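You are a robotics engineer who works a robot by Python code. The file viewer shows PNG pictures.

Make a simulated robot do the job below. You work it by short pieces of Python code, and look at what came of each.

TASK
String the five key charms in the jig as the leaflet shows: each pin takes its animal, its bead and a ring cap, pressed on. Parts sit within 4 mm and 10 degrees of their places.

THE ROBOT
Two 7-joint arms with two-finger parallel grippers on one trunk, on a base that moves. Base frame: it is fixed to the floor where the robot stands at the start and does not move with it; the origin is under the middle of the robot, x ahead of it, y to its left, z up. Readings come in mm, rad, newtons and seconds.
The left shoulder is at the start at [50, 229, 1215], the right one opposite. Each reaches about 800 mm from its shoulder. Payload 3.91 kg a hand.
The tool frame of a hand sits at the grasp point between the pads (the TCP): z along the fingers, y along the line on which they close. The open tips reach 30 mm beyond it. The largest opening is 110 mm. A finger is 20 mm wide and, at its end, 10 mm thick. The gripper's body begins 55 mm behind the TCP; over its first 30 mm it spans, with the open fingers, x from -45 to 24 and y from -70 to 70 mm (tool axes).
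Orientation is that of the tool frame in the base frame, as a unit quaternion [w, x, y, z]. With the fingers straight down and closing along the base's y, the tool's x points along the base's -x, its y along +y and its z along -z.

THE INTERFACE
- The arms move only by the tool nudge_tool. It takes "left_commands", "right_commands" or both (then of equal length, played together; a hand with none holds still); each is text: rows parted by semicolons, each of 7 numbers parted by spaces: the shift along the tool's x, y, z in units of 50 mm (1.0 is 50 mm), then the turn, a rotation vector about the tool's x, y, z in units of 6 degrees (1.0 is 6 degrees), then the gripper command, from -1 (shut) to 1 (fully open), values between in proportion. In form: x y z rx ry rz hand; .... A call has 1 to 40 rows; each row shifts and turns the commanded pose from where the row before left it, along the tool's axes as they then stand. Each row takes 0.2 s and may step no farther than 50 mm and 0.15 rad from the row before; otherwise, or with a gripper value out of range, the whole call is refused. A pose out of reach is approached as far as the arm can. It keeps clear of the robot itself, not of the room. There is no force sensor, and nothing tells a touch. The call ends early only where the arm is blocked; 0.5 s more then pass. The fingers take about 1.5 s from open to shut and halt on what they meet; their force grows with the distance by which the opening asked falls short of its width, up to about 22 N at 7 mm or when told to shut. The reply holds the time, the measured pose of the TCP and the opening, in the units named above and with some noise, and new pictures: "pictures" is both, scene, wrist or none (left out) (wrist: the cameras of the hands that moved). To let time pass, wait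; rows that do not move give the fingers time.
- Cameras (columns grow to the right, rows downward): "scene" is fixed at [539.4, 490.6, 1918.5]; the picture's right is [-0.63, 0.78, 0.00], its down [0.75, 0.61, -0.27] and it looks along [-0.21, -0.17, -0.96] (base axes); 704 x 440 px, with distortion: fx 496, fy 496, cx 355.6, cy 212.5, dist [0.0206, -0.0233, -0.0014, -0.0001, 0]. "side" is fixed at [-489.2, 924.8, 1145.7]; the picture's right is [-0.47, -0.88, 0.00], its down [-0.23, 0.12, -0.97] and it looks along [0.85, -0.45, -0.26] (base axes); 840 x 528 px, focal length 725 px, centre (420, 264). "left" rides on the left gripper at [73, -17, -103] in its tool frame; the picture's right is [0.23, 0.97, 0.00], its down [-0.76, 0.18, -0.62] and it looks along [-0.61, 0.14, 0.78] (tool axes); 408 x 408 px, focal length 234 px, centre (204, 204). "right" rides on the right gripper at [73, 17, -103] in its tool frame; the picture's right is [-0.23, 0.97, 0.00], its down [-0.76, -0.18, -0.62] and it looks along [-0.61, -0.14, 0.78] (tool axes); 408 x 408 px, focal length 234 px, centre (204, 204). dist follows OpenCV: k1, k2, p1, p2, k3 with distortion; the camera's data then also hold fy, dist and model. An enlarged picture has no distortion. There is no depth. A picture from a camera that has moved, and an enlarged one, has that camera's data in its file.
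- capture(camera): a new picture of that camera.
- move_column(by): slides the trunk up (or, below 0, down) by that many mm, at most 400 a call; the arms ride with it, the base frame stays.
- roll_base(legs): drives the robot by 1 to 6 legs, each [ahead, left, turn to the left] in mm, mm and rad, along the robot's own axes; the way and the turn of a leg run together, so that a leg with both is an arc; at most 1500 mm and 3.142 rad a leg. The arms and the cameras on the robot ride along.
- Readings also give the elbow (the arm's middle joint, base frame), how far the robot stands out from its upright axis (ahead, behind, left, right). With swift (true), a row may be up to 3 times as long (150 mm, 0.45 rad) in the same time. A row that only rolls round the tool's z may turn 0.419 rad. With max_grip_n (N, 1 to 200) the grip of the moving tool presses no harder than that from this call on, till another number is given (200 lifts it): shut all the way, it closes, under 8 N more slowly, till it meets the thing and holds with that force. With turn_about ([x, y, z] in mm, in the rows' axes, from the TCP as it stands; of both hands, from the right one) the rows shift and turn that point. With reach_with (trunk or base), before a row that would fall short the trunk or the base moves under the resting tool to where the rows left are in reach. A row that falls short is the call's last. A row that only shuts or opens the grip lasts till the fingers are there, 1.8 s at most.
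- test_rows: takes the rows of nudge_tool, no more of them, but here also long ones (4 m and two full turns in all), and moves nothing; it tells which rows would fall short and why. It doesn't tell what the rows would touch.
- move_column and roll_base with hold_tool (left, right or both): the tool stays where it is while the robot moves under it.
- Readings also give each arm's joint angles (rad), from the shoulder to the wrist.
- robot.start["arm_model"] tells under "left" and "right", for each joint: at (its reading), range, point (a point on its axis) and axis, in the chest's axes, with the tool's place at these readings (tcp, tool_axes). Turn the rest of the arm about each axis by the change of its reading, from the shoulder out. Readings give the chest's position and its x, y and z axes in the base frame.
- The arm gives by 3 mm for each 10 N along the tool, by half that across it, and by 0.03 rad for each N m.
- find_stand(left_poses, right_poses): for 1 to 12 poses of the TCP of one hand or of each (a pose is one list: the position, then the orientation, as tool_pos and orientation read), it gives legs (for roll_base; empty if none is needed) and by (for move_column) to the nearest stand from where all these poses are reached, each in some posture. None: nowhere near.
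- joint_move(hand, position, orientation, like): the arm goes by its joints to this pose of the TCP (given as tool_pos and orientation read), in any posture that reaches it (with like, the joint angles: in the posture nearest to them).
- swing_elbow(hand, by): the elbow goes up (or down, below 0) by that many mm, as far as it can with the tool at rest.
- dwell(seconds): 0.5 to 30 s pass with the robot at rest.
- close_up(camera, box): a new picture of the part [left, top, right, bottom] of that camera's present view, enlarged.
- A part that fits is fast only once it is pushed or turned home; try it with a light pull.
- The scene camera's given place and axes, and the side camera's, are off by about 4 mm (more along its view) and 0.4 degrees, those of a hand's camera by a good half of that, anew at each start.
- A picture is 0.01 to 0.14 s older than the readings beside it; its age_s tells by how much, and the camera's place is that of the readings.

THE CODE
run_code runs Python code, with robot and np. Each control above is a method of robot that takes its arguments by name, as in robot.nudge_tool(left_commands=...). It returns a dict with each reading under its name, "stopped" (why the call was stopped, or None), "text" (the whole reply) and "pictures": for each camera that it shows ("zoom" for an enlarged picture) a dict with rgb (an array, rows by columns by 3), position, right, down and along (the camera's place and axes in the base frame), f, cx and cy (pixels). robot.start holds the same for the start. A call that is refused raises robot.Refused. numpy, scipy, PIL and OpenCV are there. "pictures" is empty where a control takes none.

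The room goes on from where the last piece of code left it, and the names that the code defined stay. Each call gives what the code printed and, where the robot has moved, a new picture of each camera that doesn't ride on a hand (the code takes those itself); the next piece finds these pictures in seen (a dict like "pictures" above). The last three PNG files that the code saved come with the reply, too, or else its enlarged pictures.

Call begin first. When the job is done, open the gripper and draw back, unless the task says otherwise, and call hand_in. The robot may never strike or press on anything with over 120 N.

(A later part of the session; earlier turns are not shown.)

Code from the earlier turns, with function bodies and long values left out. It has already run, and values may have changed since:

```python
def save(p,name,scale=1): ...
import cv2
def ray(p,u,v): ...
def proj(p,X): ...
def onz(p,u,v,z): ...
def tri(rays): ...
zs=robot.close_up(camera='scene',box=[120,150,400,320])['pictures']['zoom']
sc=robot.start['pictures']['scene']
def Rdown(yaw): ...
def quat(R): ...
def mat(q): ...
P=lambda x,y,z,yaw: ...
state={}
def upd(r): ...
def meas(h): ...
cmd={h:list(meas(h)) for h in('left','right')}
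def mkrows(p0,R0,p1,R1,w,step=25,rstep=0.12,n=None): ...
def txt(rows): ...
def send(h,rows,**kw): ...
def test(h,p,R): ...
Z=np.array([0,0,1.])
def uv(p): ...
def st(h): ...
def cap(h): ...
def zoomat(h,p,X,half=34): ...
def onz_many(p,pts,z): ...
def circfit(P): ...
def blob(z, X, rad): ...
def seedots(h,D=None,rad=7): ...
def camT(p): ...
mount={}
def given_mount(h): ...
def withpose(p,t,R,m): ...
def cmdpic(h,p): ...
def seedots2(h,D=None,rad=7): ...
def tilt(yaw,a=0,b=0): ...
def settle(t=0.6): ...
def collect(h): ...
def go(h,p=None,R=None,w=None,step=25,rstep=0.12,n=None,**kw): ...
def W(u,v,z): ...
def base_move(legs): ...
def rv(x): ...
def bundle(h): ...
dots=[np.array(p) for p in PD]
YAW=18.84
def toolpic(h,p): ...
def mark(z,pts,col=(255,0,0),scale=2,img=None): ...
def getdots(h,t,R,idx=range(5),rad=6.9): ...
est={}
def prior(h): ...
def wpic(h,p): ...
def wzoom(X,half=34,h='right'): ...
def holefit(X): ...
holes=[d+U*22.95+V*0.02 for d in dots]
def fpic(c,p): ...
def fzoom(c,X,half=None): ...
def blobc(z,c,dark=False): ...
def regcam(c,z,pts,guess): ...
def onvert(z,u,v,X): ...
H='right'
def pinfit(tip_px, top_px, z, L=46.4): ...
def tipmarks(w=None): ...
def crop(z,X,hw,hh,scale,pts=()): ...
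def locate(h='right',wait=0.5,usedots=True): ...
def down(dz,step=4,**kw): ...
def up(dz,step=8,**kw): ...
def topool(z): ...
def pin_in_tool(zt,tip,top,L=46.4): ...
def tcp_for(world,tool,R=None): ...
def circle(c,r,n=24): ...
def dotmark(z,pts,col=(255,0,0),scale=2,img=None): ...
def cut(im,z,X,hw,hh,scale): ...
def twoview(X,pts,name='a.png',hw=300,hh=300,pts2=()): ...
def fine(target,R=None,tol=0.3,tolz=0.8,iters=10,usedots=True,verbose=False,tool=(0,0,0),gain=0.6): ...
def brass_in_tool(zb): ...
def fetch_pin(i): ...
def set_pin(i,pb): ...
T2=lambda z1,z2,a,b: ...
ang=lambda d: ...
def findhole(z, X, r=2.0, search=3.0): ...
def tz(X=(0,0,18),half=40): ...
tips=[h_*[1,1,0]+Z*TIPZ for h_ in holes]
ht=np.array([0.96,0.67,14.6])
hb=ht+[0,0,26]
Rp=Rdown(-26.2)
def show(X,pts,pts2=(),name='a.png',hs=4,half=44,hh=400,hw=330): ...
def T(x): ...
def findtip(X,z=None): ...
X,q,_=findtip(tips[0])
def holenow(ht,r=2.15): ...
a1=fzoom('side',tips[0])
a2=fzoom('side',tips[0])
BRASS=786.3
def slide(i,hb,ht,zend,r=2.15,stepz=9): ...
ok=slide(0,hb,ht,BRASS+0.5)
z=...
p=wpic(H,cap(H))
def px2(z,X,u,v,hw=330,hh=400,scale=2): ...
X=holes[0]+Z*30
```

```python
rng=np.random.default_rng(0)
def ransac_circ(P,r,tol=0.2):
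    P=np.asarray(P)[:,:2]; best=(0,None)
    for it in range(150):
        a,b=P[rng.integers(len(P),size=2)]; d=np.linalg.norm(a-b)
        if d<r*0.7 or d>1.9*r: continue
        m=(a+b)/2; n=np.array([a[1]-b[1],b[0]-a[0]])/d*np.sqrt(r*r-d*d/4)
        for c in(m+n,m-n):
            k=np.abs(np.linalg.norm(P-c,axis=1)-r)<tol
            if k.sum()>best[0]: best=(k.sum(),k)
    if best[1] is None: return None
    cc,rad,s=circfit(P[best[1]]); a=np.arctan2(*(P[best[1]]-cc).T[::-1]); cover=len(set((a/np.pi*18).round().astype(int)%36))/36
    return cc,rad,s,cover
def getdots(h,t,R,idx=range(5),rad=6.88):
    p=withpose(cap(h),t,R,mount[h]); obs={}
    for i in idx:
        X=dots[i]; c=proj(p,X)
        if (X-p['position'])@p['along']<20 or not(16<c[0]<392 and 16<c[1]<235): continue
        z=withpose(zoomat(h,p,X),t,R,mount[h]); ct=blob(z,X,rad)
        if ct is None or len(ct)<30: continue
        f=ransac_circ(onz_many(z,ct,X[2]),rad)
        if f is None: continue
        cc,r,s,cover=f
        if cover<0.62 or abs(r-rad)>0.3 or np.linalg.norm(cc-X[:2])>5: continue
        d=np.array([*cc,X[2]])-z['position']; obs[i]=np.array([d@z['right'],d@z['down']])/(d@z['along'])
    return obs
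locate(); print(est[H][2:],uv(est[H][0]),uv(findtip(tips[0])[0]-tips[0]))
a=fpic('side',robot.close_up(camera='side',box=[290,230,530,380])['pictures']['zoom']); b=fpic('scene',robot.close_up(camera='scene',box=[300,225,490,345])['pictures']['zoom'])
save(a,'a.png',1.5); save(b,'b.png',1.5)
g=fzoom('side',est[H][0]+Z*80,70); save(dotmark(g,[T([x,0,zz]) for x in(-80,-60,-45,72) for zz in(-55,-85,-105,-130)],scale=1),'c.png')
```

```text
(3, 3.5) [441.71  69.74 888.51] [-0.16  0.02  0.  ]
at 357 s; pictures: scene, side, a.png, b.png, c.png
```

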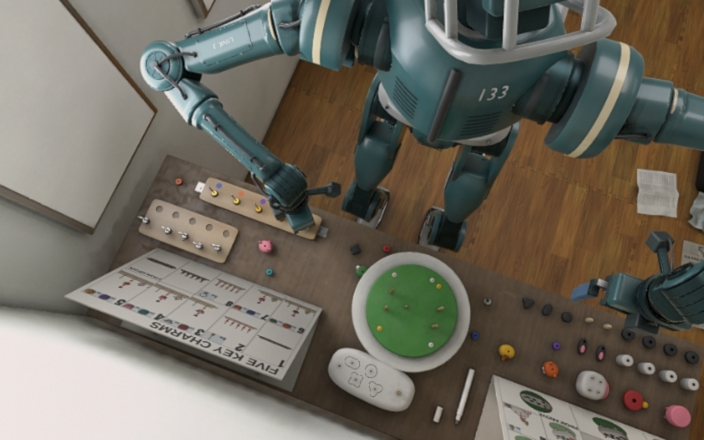

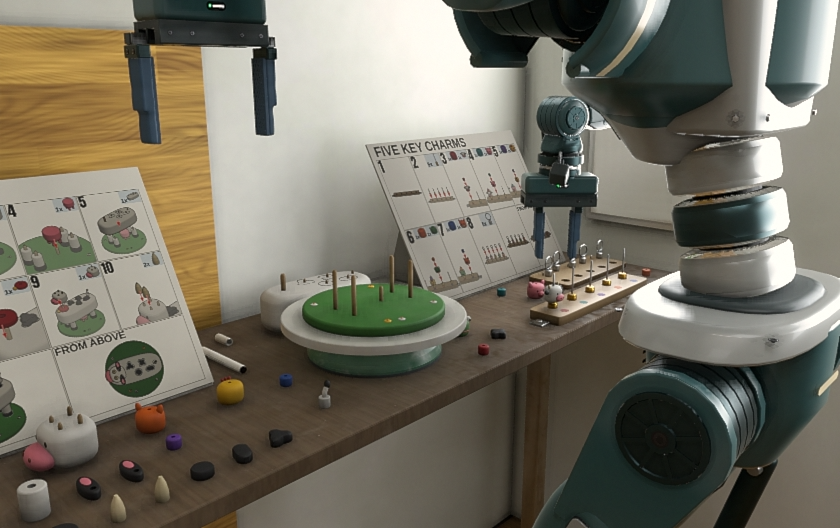

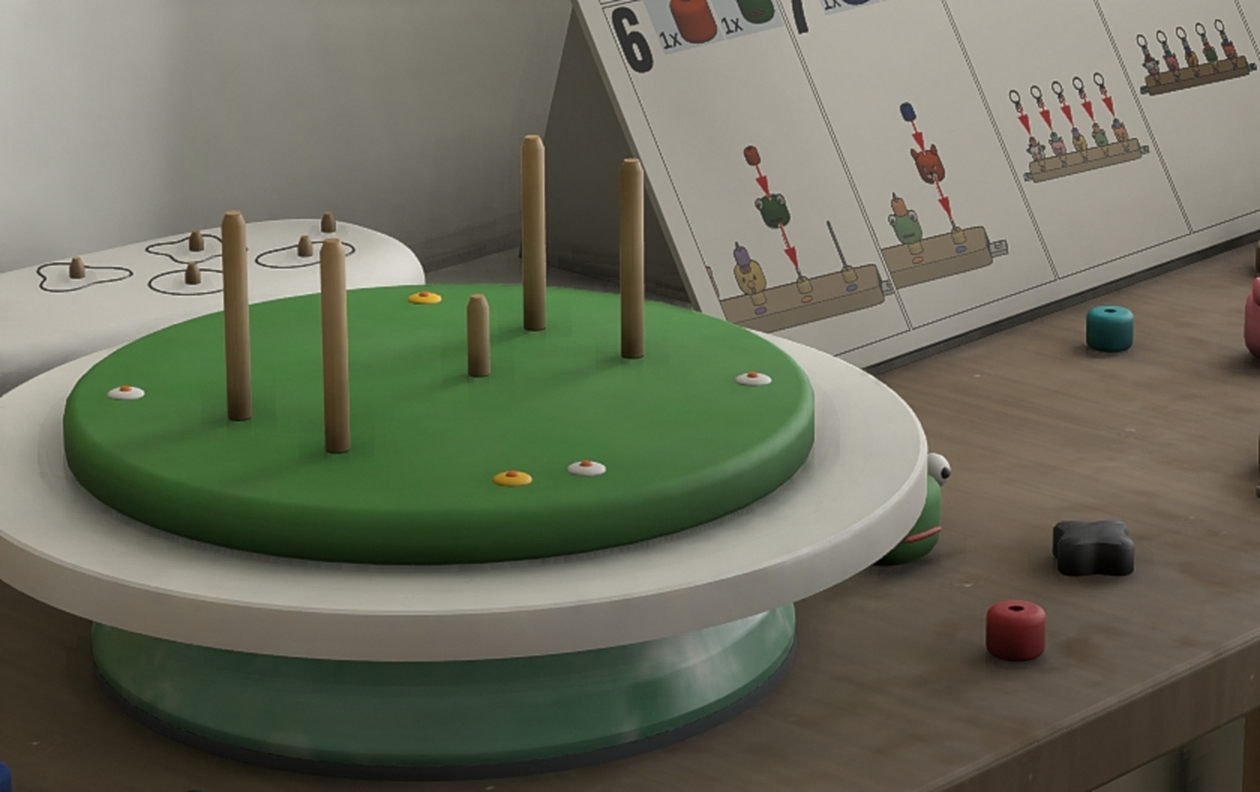

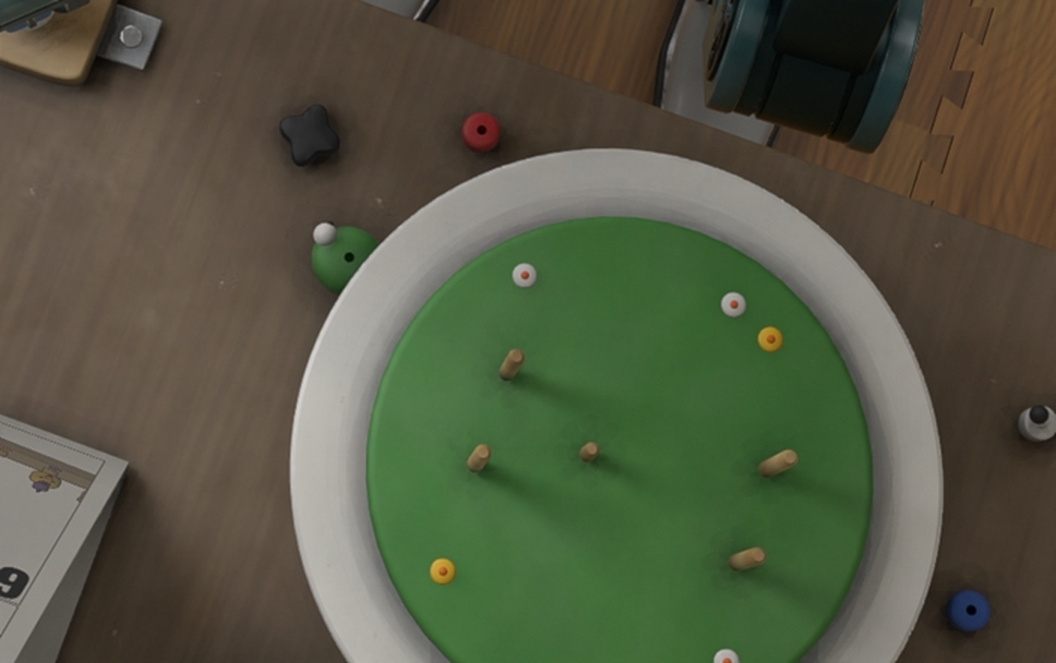

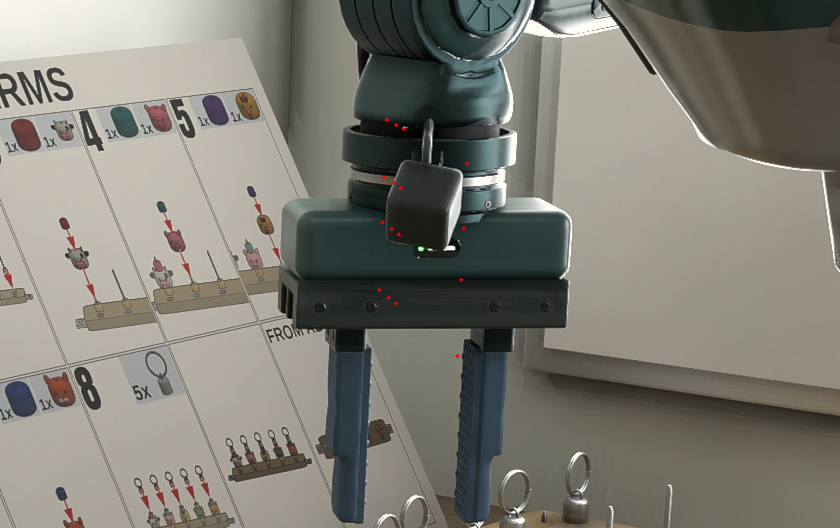

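```python
TT=lambda p,q: tri([ray(a,p[0]/1.5,p[1]/1.5),ray(b,q[0]/1.5,q[1]/1.5)])
G={}
for n,p,q in [('red',(1016,608),(482,130)),('post1',(631,159),(516,356)),('post2',(533,136),(482,451)),('post3',(333,240),(790,457)),('post4',(233,212),(757,554)),('flower',(753,375),(525,275)),('frogeye',(936,468),(324,234))]:
    X,e=TT(p,q); G[n]=X; print(n,X,uv(X),round(e[0],2))
for zr in(805,810,815,820):
    c,r_,_=circfit(np.array([onz(b,u/1.5,v/1.5,zr) for u,v in[(291,470),(320,330),(440,195),(615,148),(800,205),(942,480)]]))
    print(zr,c,r_,max(proj(a,p_)[1] for p_ in circle([*c,zr],r_,180))*1.5)
G['frog']=onz(b,349/1.5,257/1.5,786); print(G['frog'],uv(G['frog']))
print(test(H,G['red']*[1,1,0]+Z*900,59))
```

```text
red [312.53 395.12 772.82] [423.19 273.32 772.82] 0.35
post1 [395.29 468.1  888.04] [525.05 315.74 888.04] 0.38
post2 [431.03 480.16 888.04] [562.77 315.64 888.04] 0.55
post3 [360.29 570.14 887.68] [524.8  423.62 887.68] 0.55
post4 [396.49 582.19 887.87] [562.96 423.35 887.87] 1.08
flower [360.   449.84 833.67] [485.76 309.82 833.67] 0.32
frogeye [391.33 372.23 784.73] [490.41 226.26 784.73] 0.15
805 [392.33 524.44] 130.56549229096726 669.1933820332976
810 [393.   524.29] 129.98007113850736 647.44285752355
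815 [393.67 524.13] 129.3946499860473 625.6887633009248
820 [394.34 523.98] 128.80922883358727 603.9310984865544
[392.31 386.39 786.  ] [495.9  239.35 786.  ]
every row is in reach
at 357 s; pictures: scene, side
```

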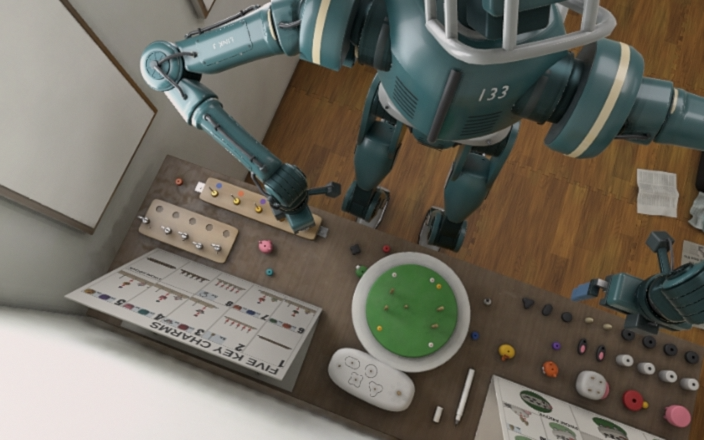

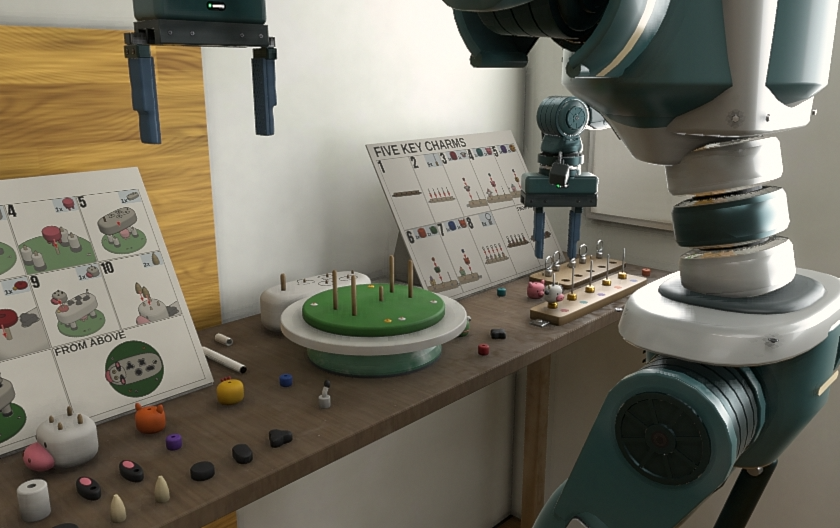

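```python
TRAVEL=925
def hover(X,yaw,w,zh=840):
    if cmd[H][0][2]<TRAVEL-5: go(H,cmd[H][0]*[1,1,0]+Z*TRAVEL,step=15)
    go(H,X*[1,1,0]+Z*TRAVEL,yaw,w=w); locate(usedots=False)
    go(H,X*[1,1,0]+Z*zh,yaw,step=12); locate(usedots=False)
    z=wzoom(X,40); Y,rad,s,sc_=findhole(z,X,r=2.15,search=4); print('hole at',uv(Y),'d',uv(Y-X),round(rad,2),round(s,3),round(float(sc_)))
    return Y,z
def grab(Y,ztcp,force=10,off=np.zeros(3)):
    go(H,(Y+off)*[1,1,0]+Z*(ztcp+12),step=5); locate(usedots=False)
    Y2=findhole(wzoom(Y,40),Y,r=2.15,search=2.4)[0]
    go(H,(Y2+off)*[1,1,0]+Z*(ztcp+3),step=3); locate(usedots=False)
    go(H,(Y2+off)*[1,1,0]+Z*ztcp,step=2); locate(usedots=False); zg=est[H][0][2]
    h0=est[H][1].T@(Y2-est[H][0])
    z1=tz(); go(H,w=0,max_grip_n=force); settle(1); z2=tz(); print('grip',state['right_gripper_width'],'z',round(zg,1))
    up(9,step=3); up(TRAVEL-cmd[H][0][2],step=12); locate(usedots=False); z3=tz()
    for q in(z1,z2,z3): f=findhole(q,h0*[1,0,1],r=2.15); print('  ',f[0],round(f[1],3),round(f[2],3))
    save(np.hstack([z1['rgb'],z2['rgb'],z3['rgb']]),'g.png')
    return f[0]
def over(i,ht,L,yaw,gap=30):
    Rp=Rdown(yaw); hb=ht+[0,0,L]
    go(H,tcp_for(tips[i],hb,Rp)*[1,1,0]+Z*TRAVEL,Rp); locate(); go(H,tcp_for(tips[i]+Z*gap,hb,Rp),Rp,step=6); print(locate()[2:])
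    X,q,_=findtip(tips[i]); print('tip shift',uv(X-tips[i]),round(q))
    if q>25 and est[H][2]>=2: tips[i]=X
    return show(tips[i]+Z*(gap+L)/2,[T(ht),T(hb)]+circle(T(ht),2.15,8),[tips[i]],hs=3)
Y,z=hover(G['red'],59,28)
ht=grab(Y,792.2)
z,a=over(0,ht,12.5,-26,gap=24)
```

```text
hole at [423.68 272.27 772.82] d [ 0.5  -1.05  0.  ] 2.15 0.028 95
grip 15.0 z 791.3
   [-0.53 -0.75 18.52] 2.158 0.328
   [-0.2   0.03 18.52] 1.911 0.289
   [-0.38 -0.04 18.52] 2.034 0.227
(4, 5.0)
tip shift [-0.23 -0.13  0.  ] 39
at 381 s; pictures: scene, side, g.png, a.png
```

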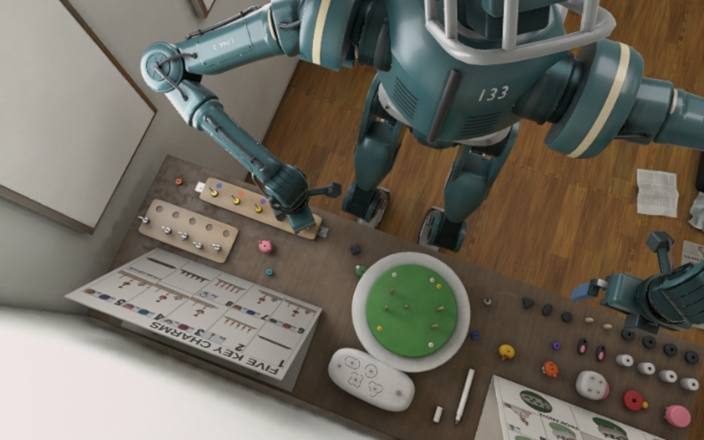

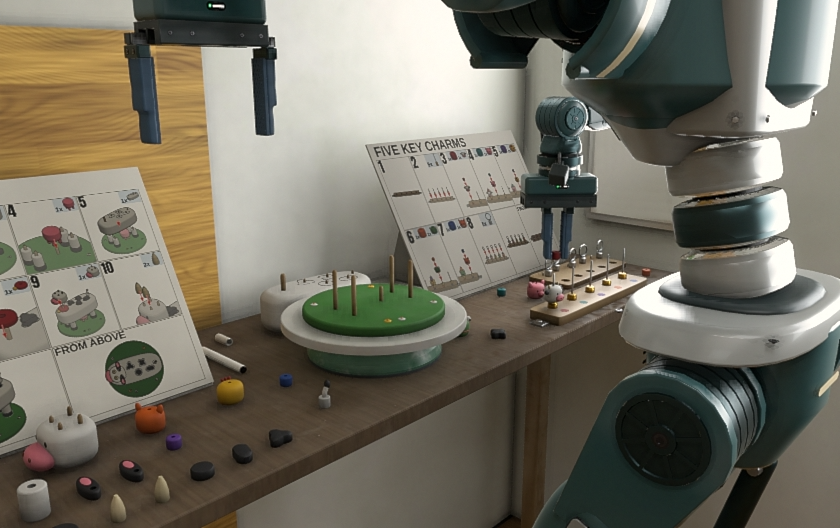

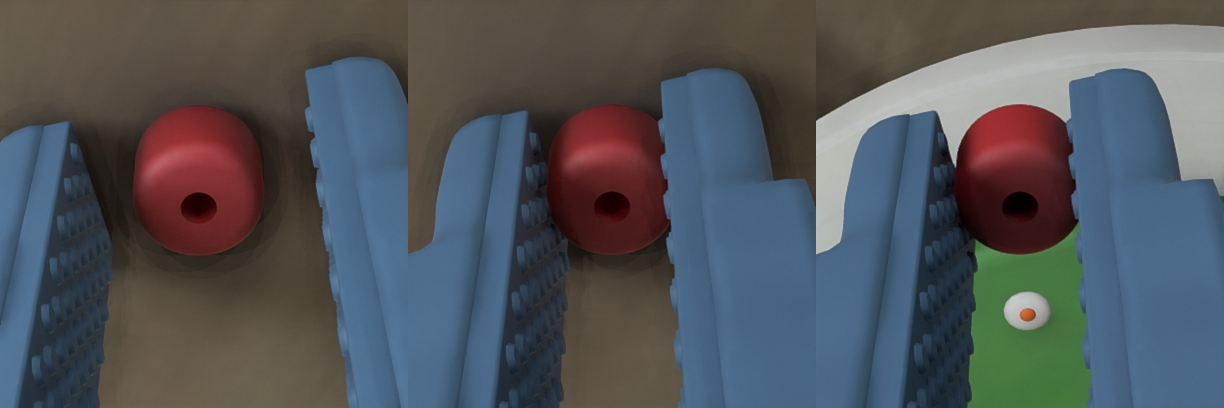

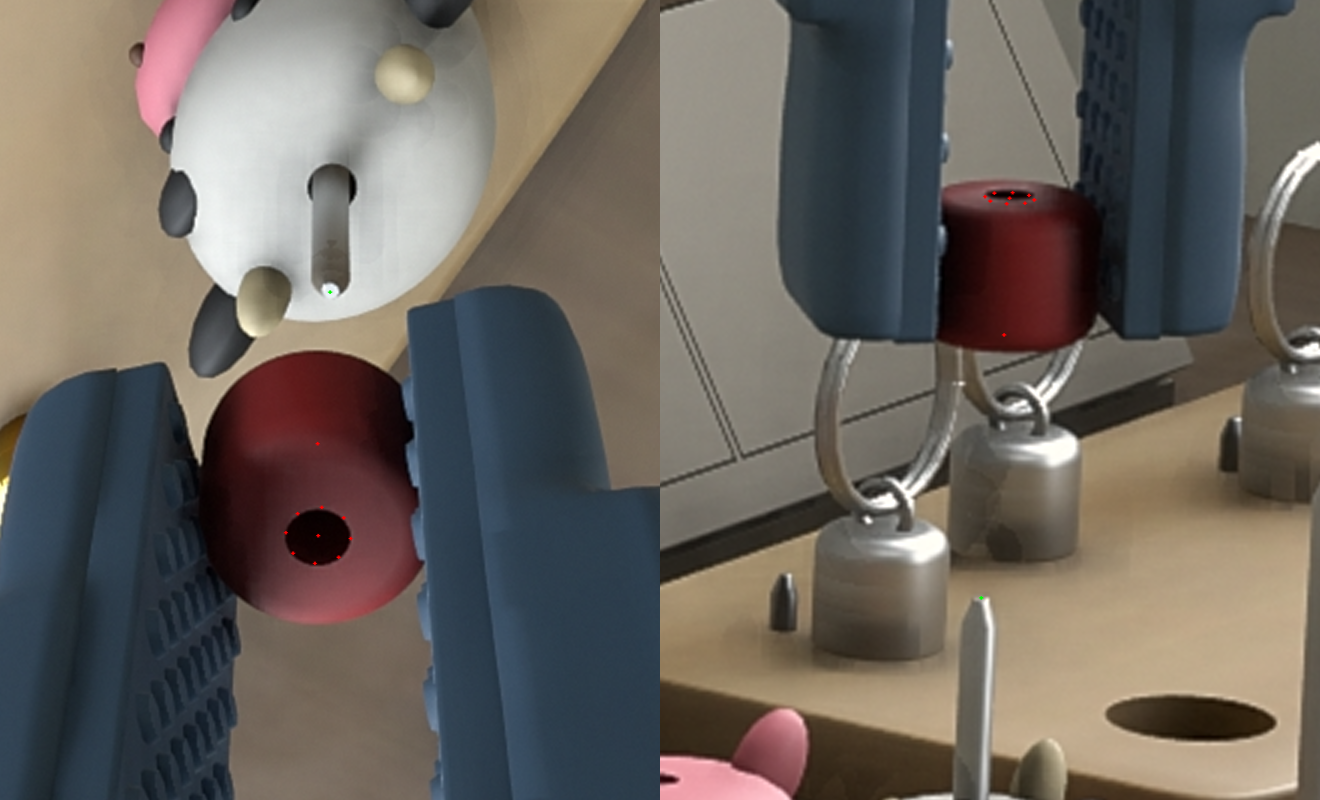

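```python
def findhole(z,X,r=2.15,search=3.0):
    g=cv2.GaussianBlur(z['rgb'].max(2).astype(np.float32),(0,0),0.8)
    an=np.linspace(0,2*np.pi,36,endpoint=False); D=np.c_[np.cos(an),np.sin(an),0*an]
    def samp(P):
        c=(proj(z,P)-0.5).astype(np.float32); return cv2.remap(g,c[:,:1],c[:,1:],cv2.INTER_LINEAR,borderMode=cv2.BORDER_REPLICATE)[:,0]
    best=None
    for dx in np.arange(-search,search+.01,0.2):
        for dy in np.arange(-search,search+.01,0.2):
            C=np.array(X)+[dx,dy,0]; d=samp(C+D*(r+0.4))-samp(C+D*(r-0.4)); s=np.percentile(d,25)+0.3*d.mean()
            if best is None or s>best[0]: best=(s,C)
    C=best[1]; pts=[]; rr=np.linspace(r-0.6,r+0.6,37)
    for d in D:
        v=samp(C+np.outer(rr,d)); gr=np.convolve(np.gradient(v),np.ones(5),'same'); k=np.argmax(gr); pts.append(C+rr[k]*d)
    f=ransac_circ(np.array(pts),r,0.1)
    cc,rad,s=f[:3] if f else circfit(np.array(pts))
    return np.array([*cc,X[2]]),rad,s if f and f[3]>0.55 else 1.0,best[0]
def thread(i,ht,L,zend,wopen,yaw):
    Rp=Rdown(yaw); hb=ht+[0,0,L]
    go(H,tcp_for(tips[i]+Z*8,hb,Rp),Rp,step=5); locate(); go(H,tcp_for(tips[i]+Z*3,hb,Rp),step=2)
    e,n=fine(tips[i]+Z*2.5,tool=hb,tol=0.55,iters=12,verbose=True); print('dots',n)
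    if np.hypot(*e[:2])>0.8 or n<2: print('not aligned'); return False
    h0=holenow(ht)[0]
    for k in range(2):
        down(4.5,step=0.9); locate(); hn=holenow(h0); print('  ',uv(T(hb)-tips[i]),hn[0]-h0,hn[1:])
        if np.linalg.norm(hn[0]-h0)>0.7: print('part moved in the fingers'); return False
    if not slide(i,hb,h0,zend): return False
    go(H,w=wopen); settle(0.8); up(20,step=3); up(45); locate()
    return True
def hfix(ht,dz):  # part sits dz lower (tool +z) than assumed: slide along the camera ray
    c=mount[H][0]; return c+(ht-c)*(ht[2]+dz-c[2])/(ht[2]-c[2])
ht=hfix(holenow(ht)[0],-0.35); print(ht)
print(thread(0,ht,12.8,816.8,25,-26))
z,a=show(holes[0]+Z*35,[tips[0]],hs=3)
```

```text
[-0.33 -0.05 18.17]
  fine [[0.29, -0.71, -0.04], [0.24, -0.64, -0.1], [-0.1, 0.31, -0.16]]
dots 3
   [-0.28 -0.47 -2.37] [ 0. -0.  0.] (np.float64(2.14), np.float64(0.02))
   [-0.06 -0.6  -6.52] [ 0.   -0.01  0.  ] (np.float64(2.13), np.float64(0.018))
   [ -0.92  -0.66 819.2 ] [ 0.01 -0.01] (np.float64(2.13), np.float64(0.02))
   [  0.11  -0.21 816.29] [0.02 0.02] (np.float64(2.15), np.float64(0.022))
True
at 398 s; pictures: scene, side, a.png
```

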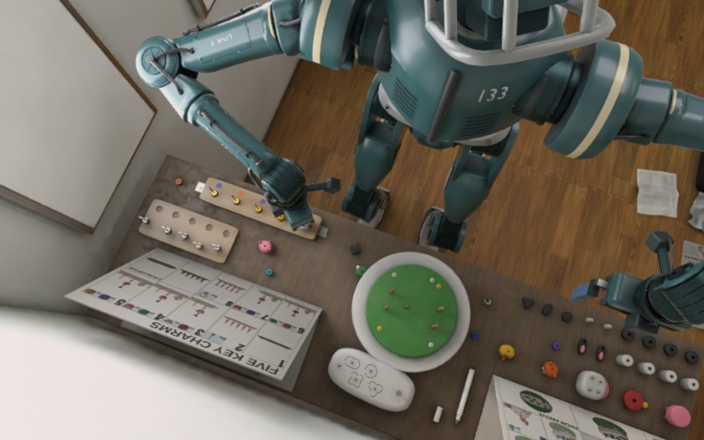

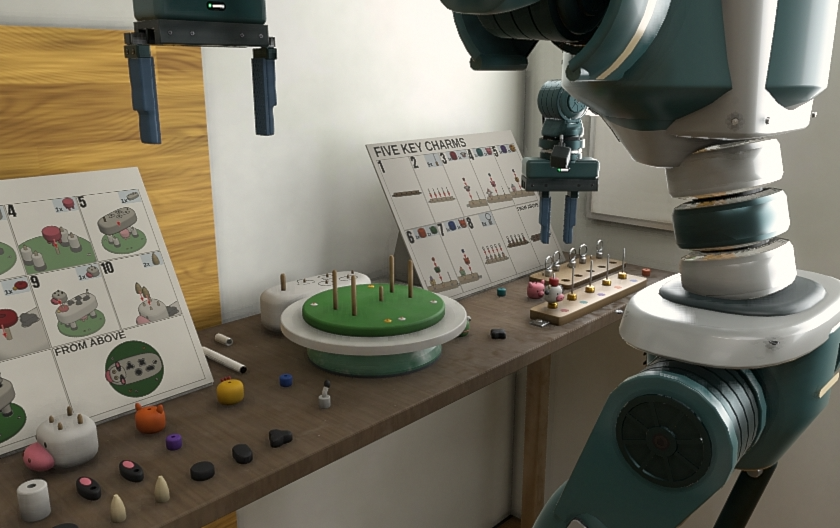

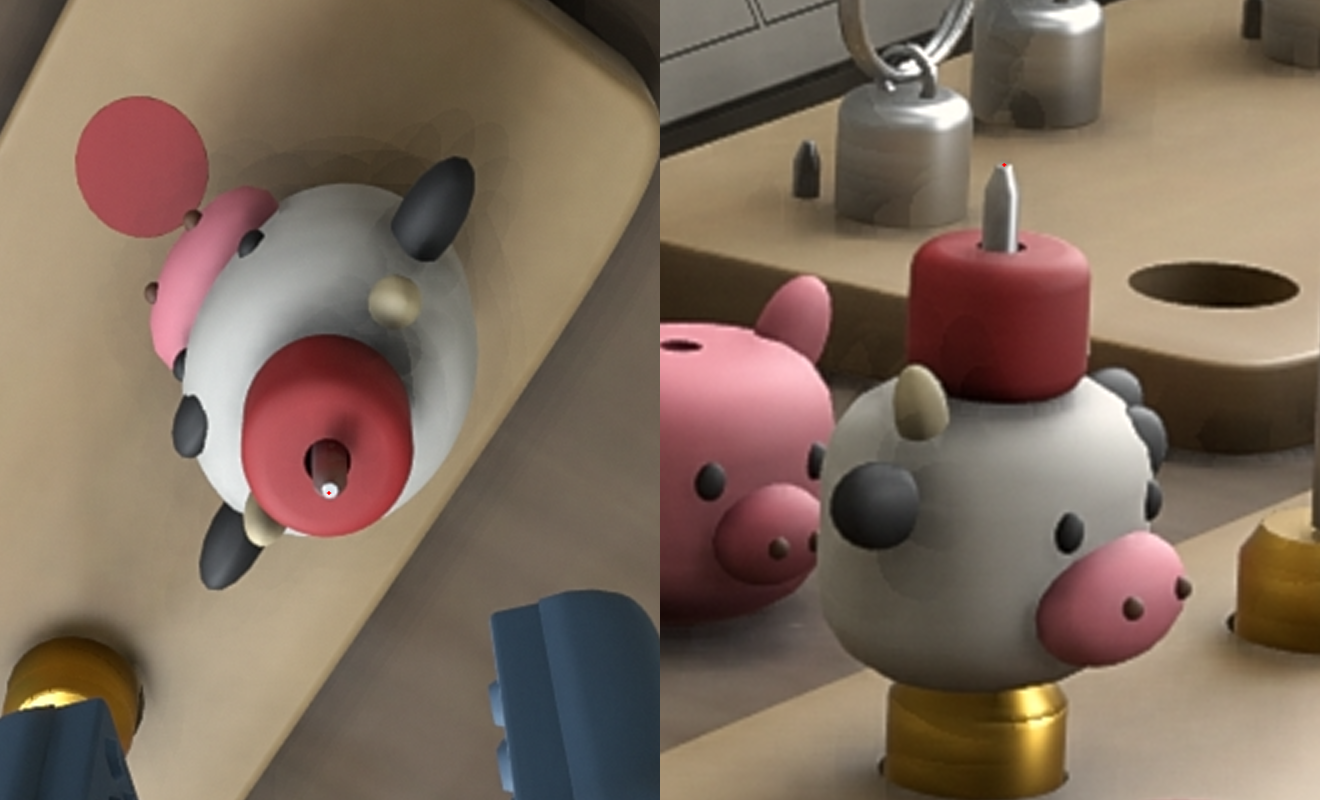

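```python
def scenept(u,v,z): return onz(fpic('scene',sc),u,v,z)
pigP=onz(fpic('scene',zs),363,248,786); tealP=onz(fpic('scene',zs),374,314,773); orP=onz(fpic('scene',zs),147,87,773); print(uv(pigP),uv(tealP),uv(orP))
Y,z=hover(pigP,39,44,zh=850); save(dotmark(z,[Y]),'a.png'); zp1=z
a=fzoom('side',pigP); save(cut(dotmark(a,[Y],scale=3),a,Y-Z*10,300,300,3),'b.png')
```

```text
[518.81   4.93 786.  ] [570.63  35.81 773.  ] [ 443.7  -258.15  773.  ]
hole at [519.92   5.04 786.  ] d [1.12 0.11 0.  ] 2.14 0.023 157
at 404 s; pictures: scene, side, a.png, b.png
```

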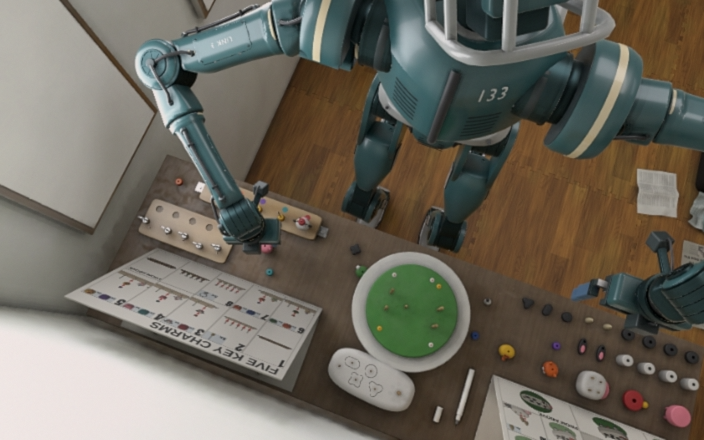

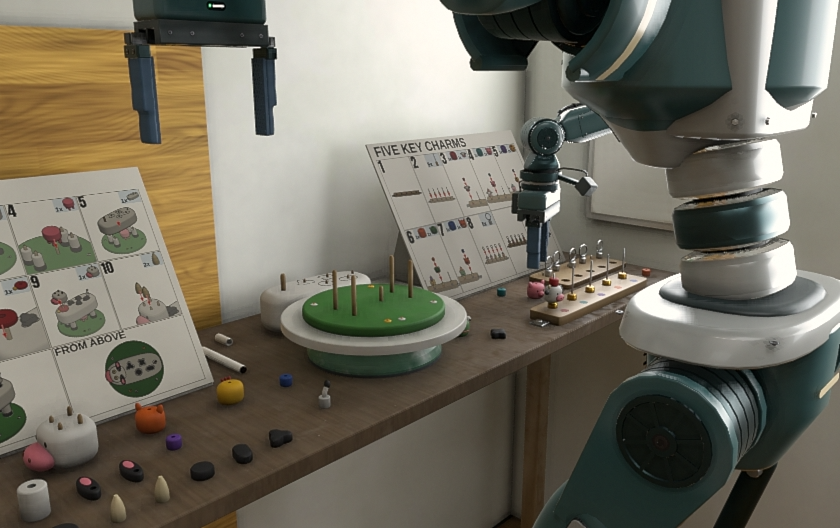

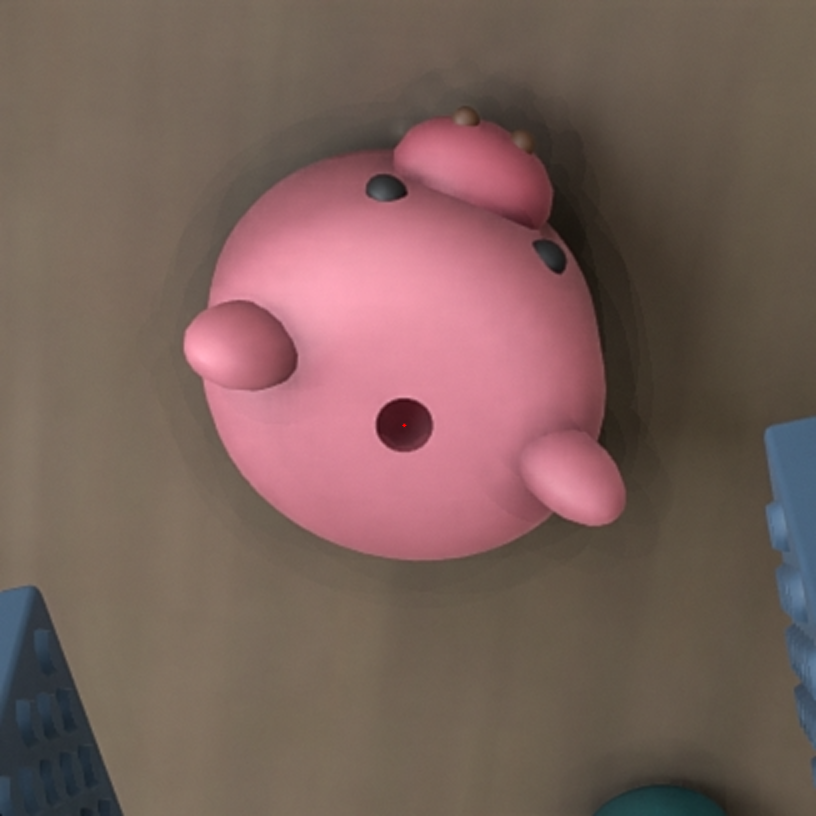

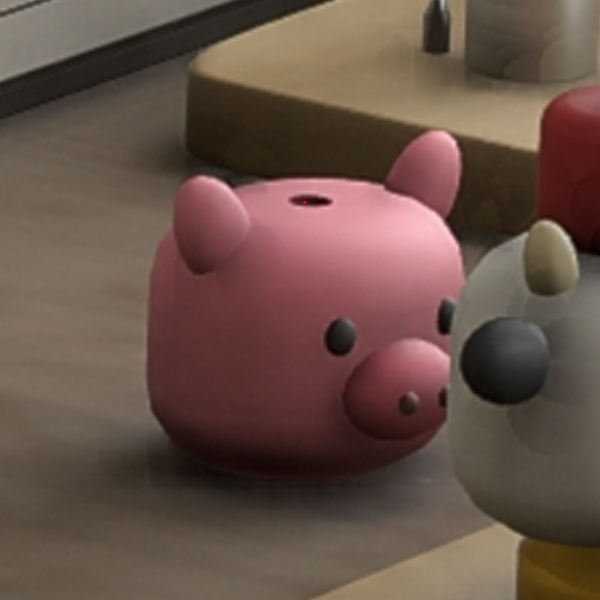

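```python
def pairyaw(z,pairs,s=2): 
    v=[ang(onz(z,b[0]/s,b[1]/s,h)-onz(z,a[0]/s,a[1]/s,h))-90 for a,b,h in pairs]; print('yaws',np.round(v,1)); return v
v=pairyaw(zp1,[((386,188),(549,256),776),((466,117),(523,142),770),((240,345),(574,478),787)])
ay=(v[0]+v[2])/2
go(H,R=ay-45,w=44); locate(usedots=False); Y=findhole(wzoom(Y,40),Y)[0]
ht=grab(Y,800.0)
z,a=over(1,ht,26,YAW-45,gap=36)
```

```text
yaws [3.3 2.8 3.1]
grip 29.2 z 800.6
   [-0.47  0.83 14.62] 2.146 0.016
   [ 0.21 -0.25 14.62] 2.141 0.021
   [ 0.21 -0.25 14.62] 2.131 0.015
(5, 5.8)
tip shift [-0.4   0.03  0.  ] 68
at 422 s; pictures: scene, side, g.png, a.png
```

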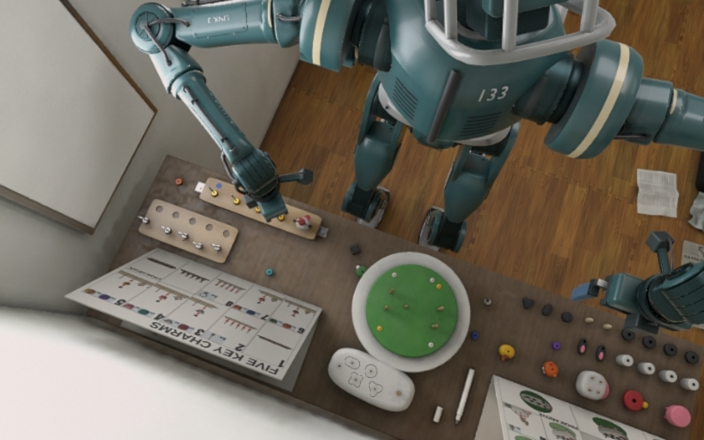

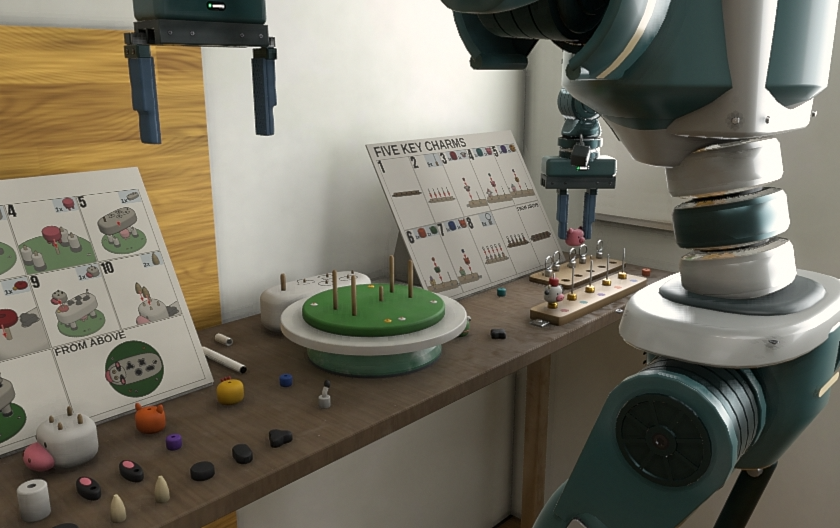

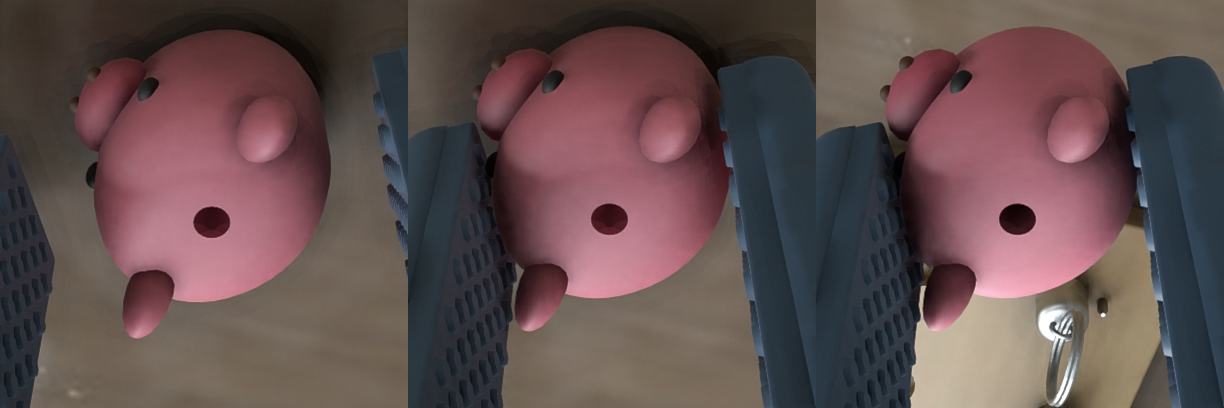

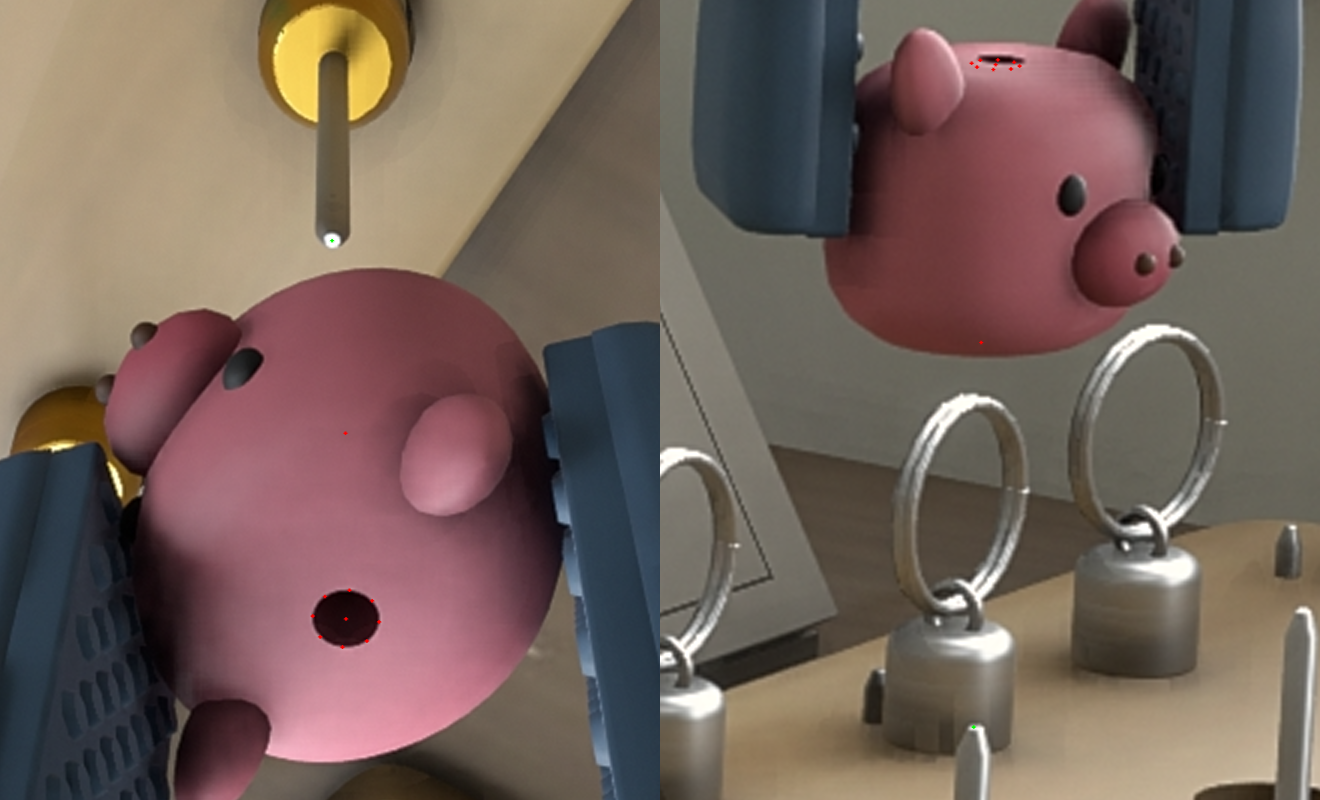

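```python
zt=tz()
def inhand_yaw(zt,a,b,h):
    # a->b runs along the animal's left-right line; gives the gripper yaw that lays it along the jig
    d=onz(zt,*b,h)-onz(zt,*a,h); w=Rdown(0)@d; return YAW-(ang(w)-90)
print(inhand_yaw(zt,(147,303),(267,129),13.6),inhand_yaw(zt,(133,297),(262,130),13.6))
yw=YAW-45+inhand_yaw(zt,(133,297),(262,130),13.6)-inhand_yaw(zt,(147,303),(267,129),13.6); print(yw)
ht=hfix(holenow(ht)[0],-0.4)
print(thread(1,ht,26,BRASS+0.6,41,yw))
z,a=show(holes[1]+Z*30,[tips[1]],hs=3)
```

```text
-27.54874915894536 -24.376805790214068
-22.98805663126871
  fine [[-0.14, -0.23, -0.78]]
dots 5
   [ 0.36  0.15 -0.73] [0. 0. 0.] (np.float64(2.12), np.float64(0.02))
   [ 0.19 -0.11 -5.59] [0. 0. 0.] (np.float64(2.12), np.float64(0.021))
   [  0.31   0.64 818.29] [0. 0.] (np.float64(2.13), np.float64(0.021))
   [  0.37   0.19 808.99] [0.02 0.  ] (np.float64(2.12), np.float64(0.037))
   [ -0.44   0.14 800.62] [0.   0.03] (np.float64(2.15), np.float64(0.033))
   [ -0.81   0.65 791.09] [-0.    0.03] (np.float64(2.15), np.float64(0.026))
   [  0.63  -0.01 789.85] [0.04 0.01] (np.float64(2.14), np.float64(0.04))
   [  0.2   -0.03 786.45] [0.04 0.01] (np.float64(2.14), np.float64(0.036))
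True
at 446 s; pictures: scene, side, a.png
```

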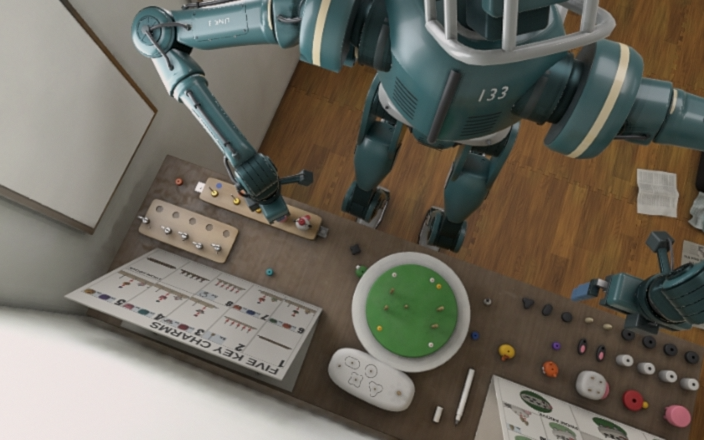

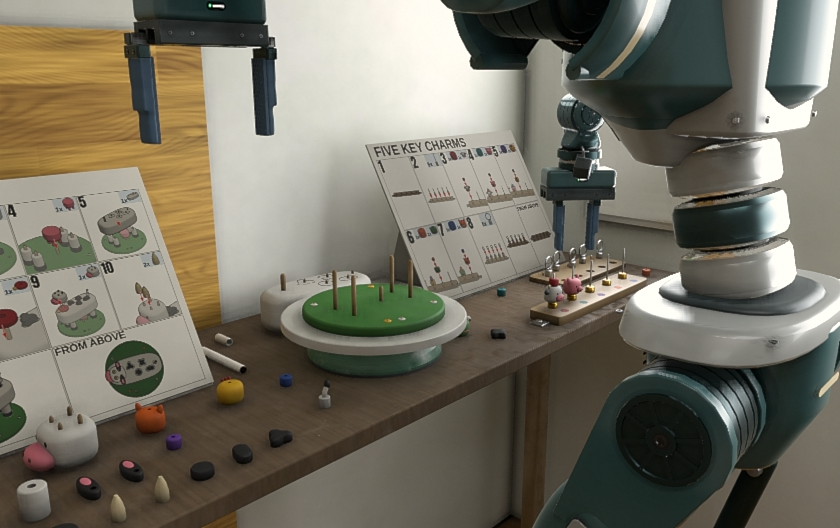

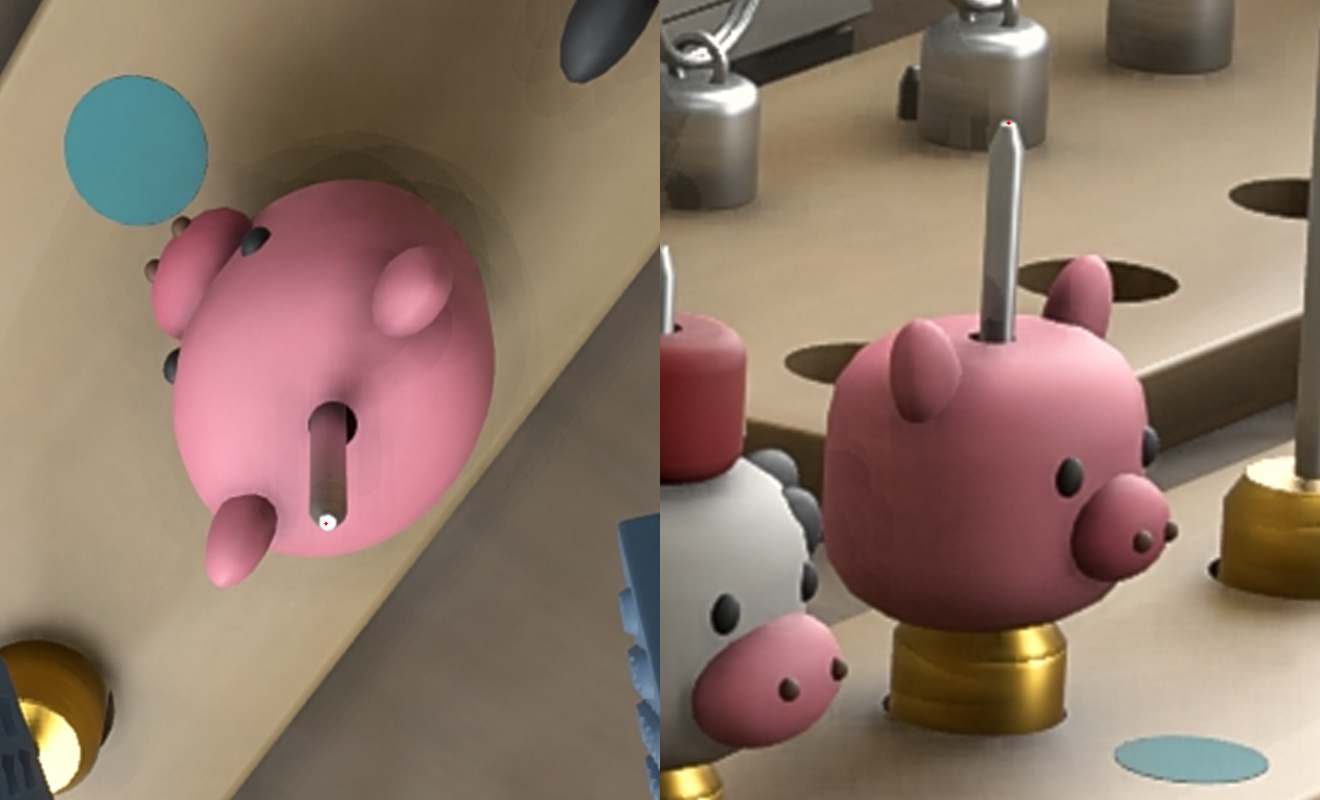

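```python
X=holes[1]+Z*30
def yawshow(z,X,a,b,h): return ang(onz(z,*px2(z,X,*b),h)-onz(z,*px2(z,X,*a),h))-90
print('pig yaw',yawshow(z,X,(241,539),(413,291),813.5),yawshow(z,X,(152,270),(181,226),796))
Y,z=hover(tealP,YAW,28)
ht=grab(Y,793.0)
z,a=over(1,ht,12.8,-26,gap=24)
```

```text
pig yaw 19.70668475691221 17.99925652707141
hole at [571.17  35.38 773.  ] d [ 0.54 -0.43  0.  ] 2.13 0.026 120
grip 15.1 z 792.9
   [ 0.69 -1.42 19.89] 2.154 0.016
   [ 0.74 -0.19 19.89] 2.166 0.016
   [ 0.73 -0.2  19.89] 2.167 0.016
(5, 2.6)
tip shift [-0.11  0.13  0.  ] 65
at 467 s; pictures: scene, side, g.png, a.png
```

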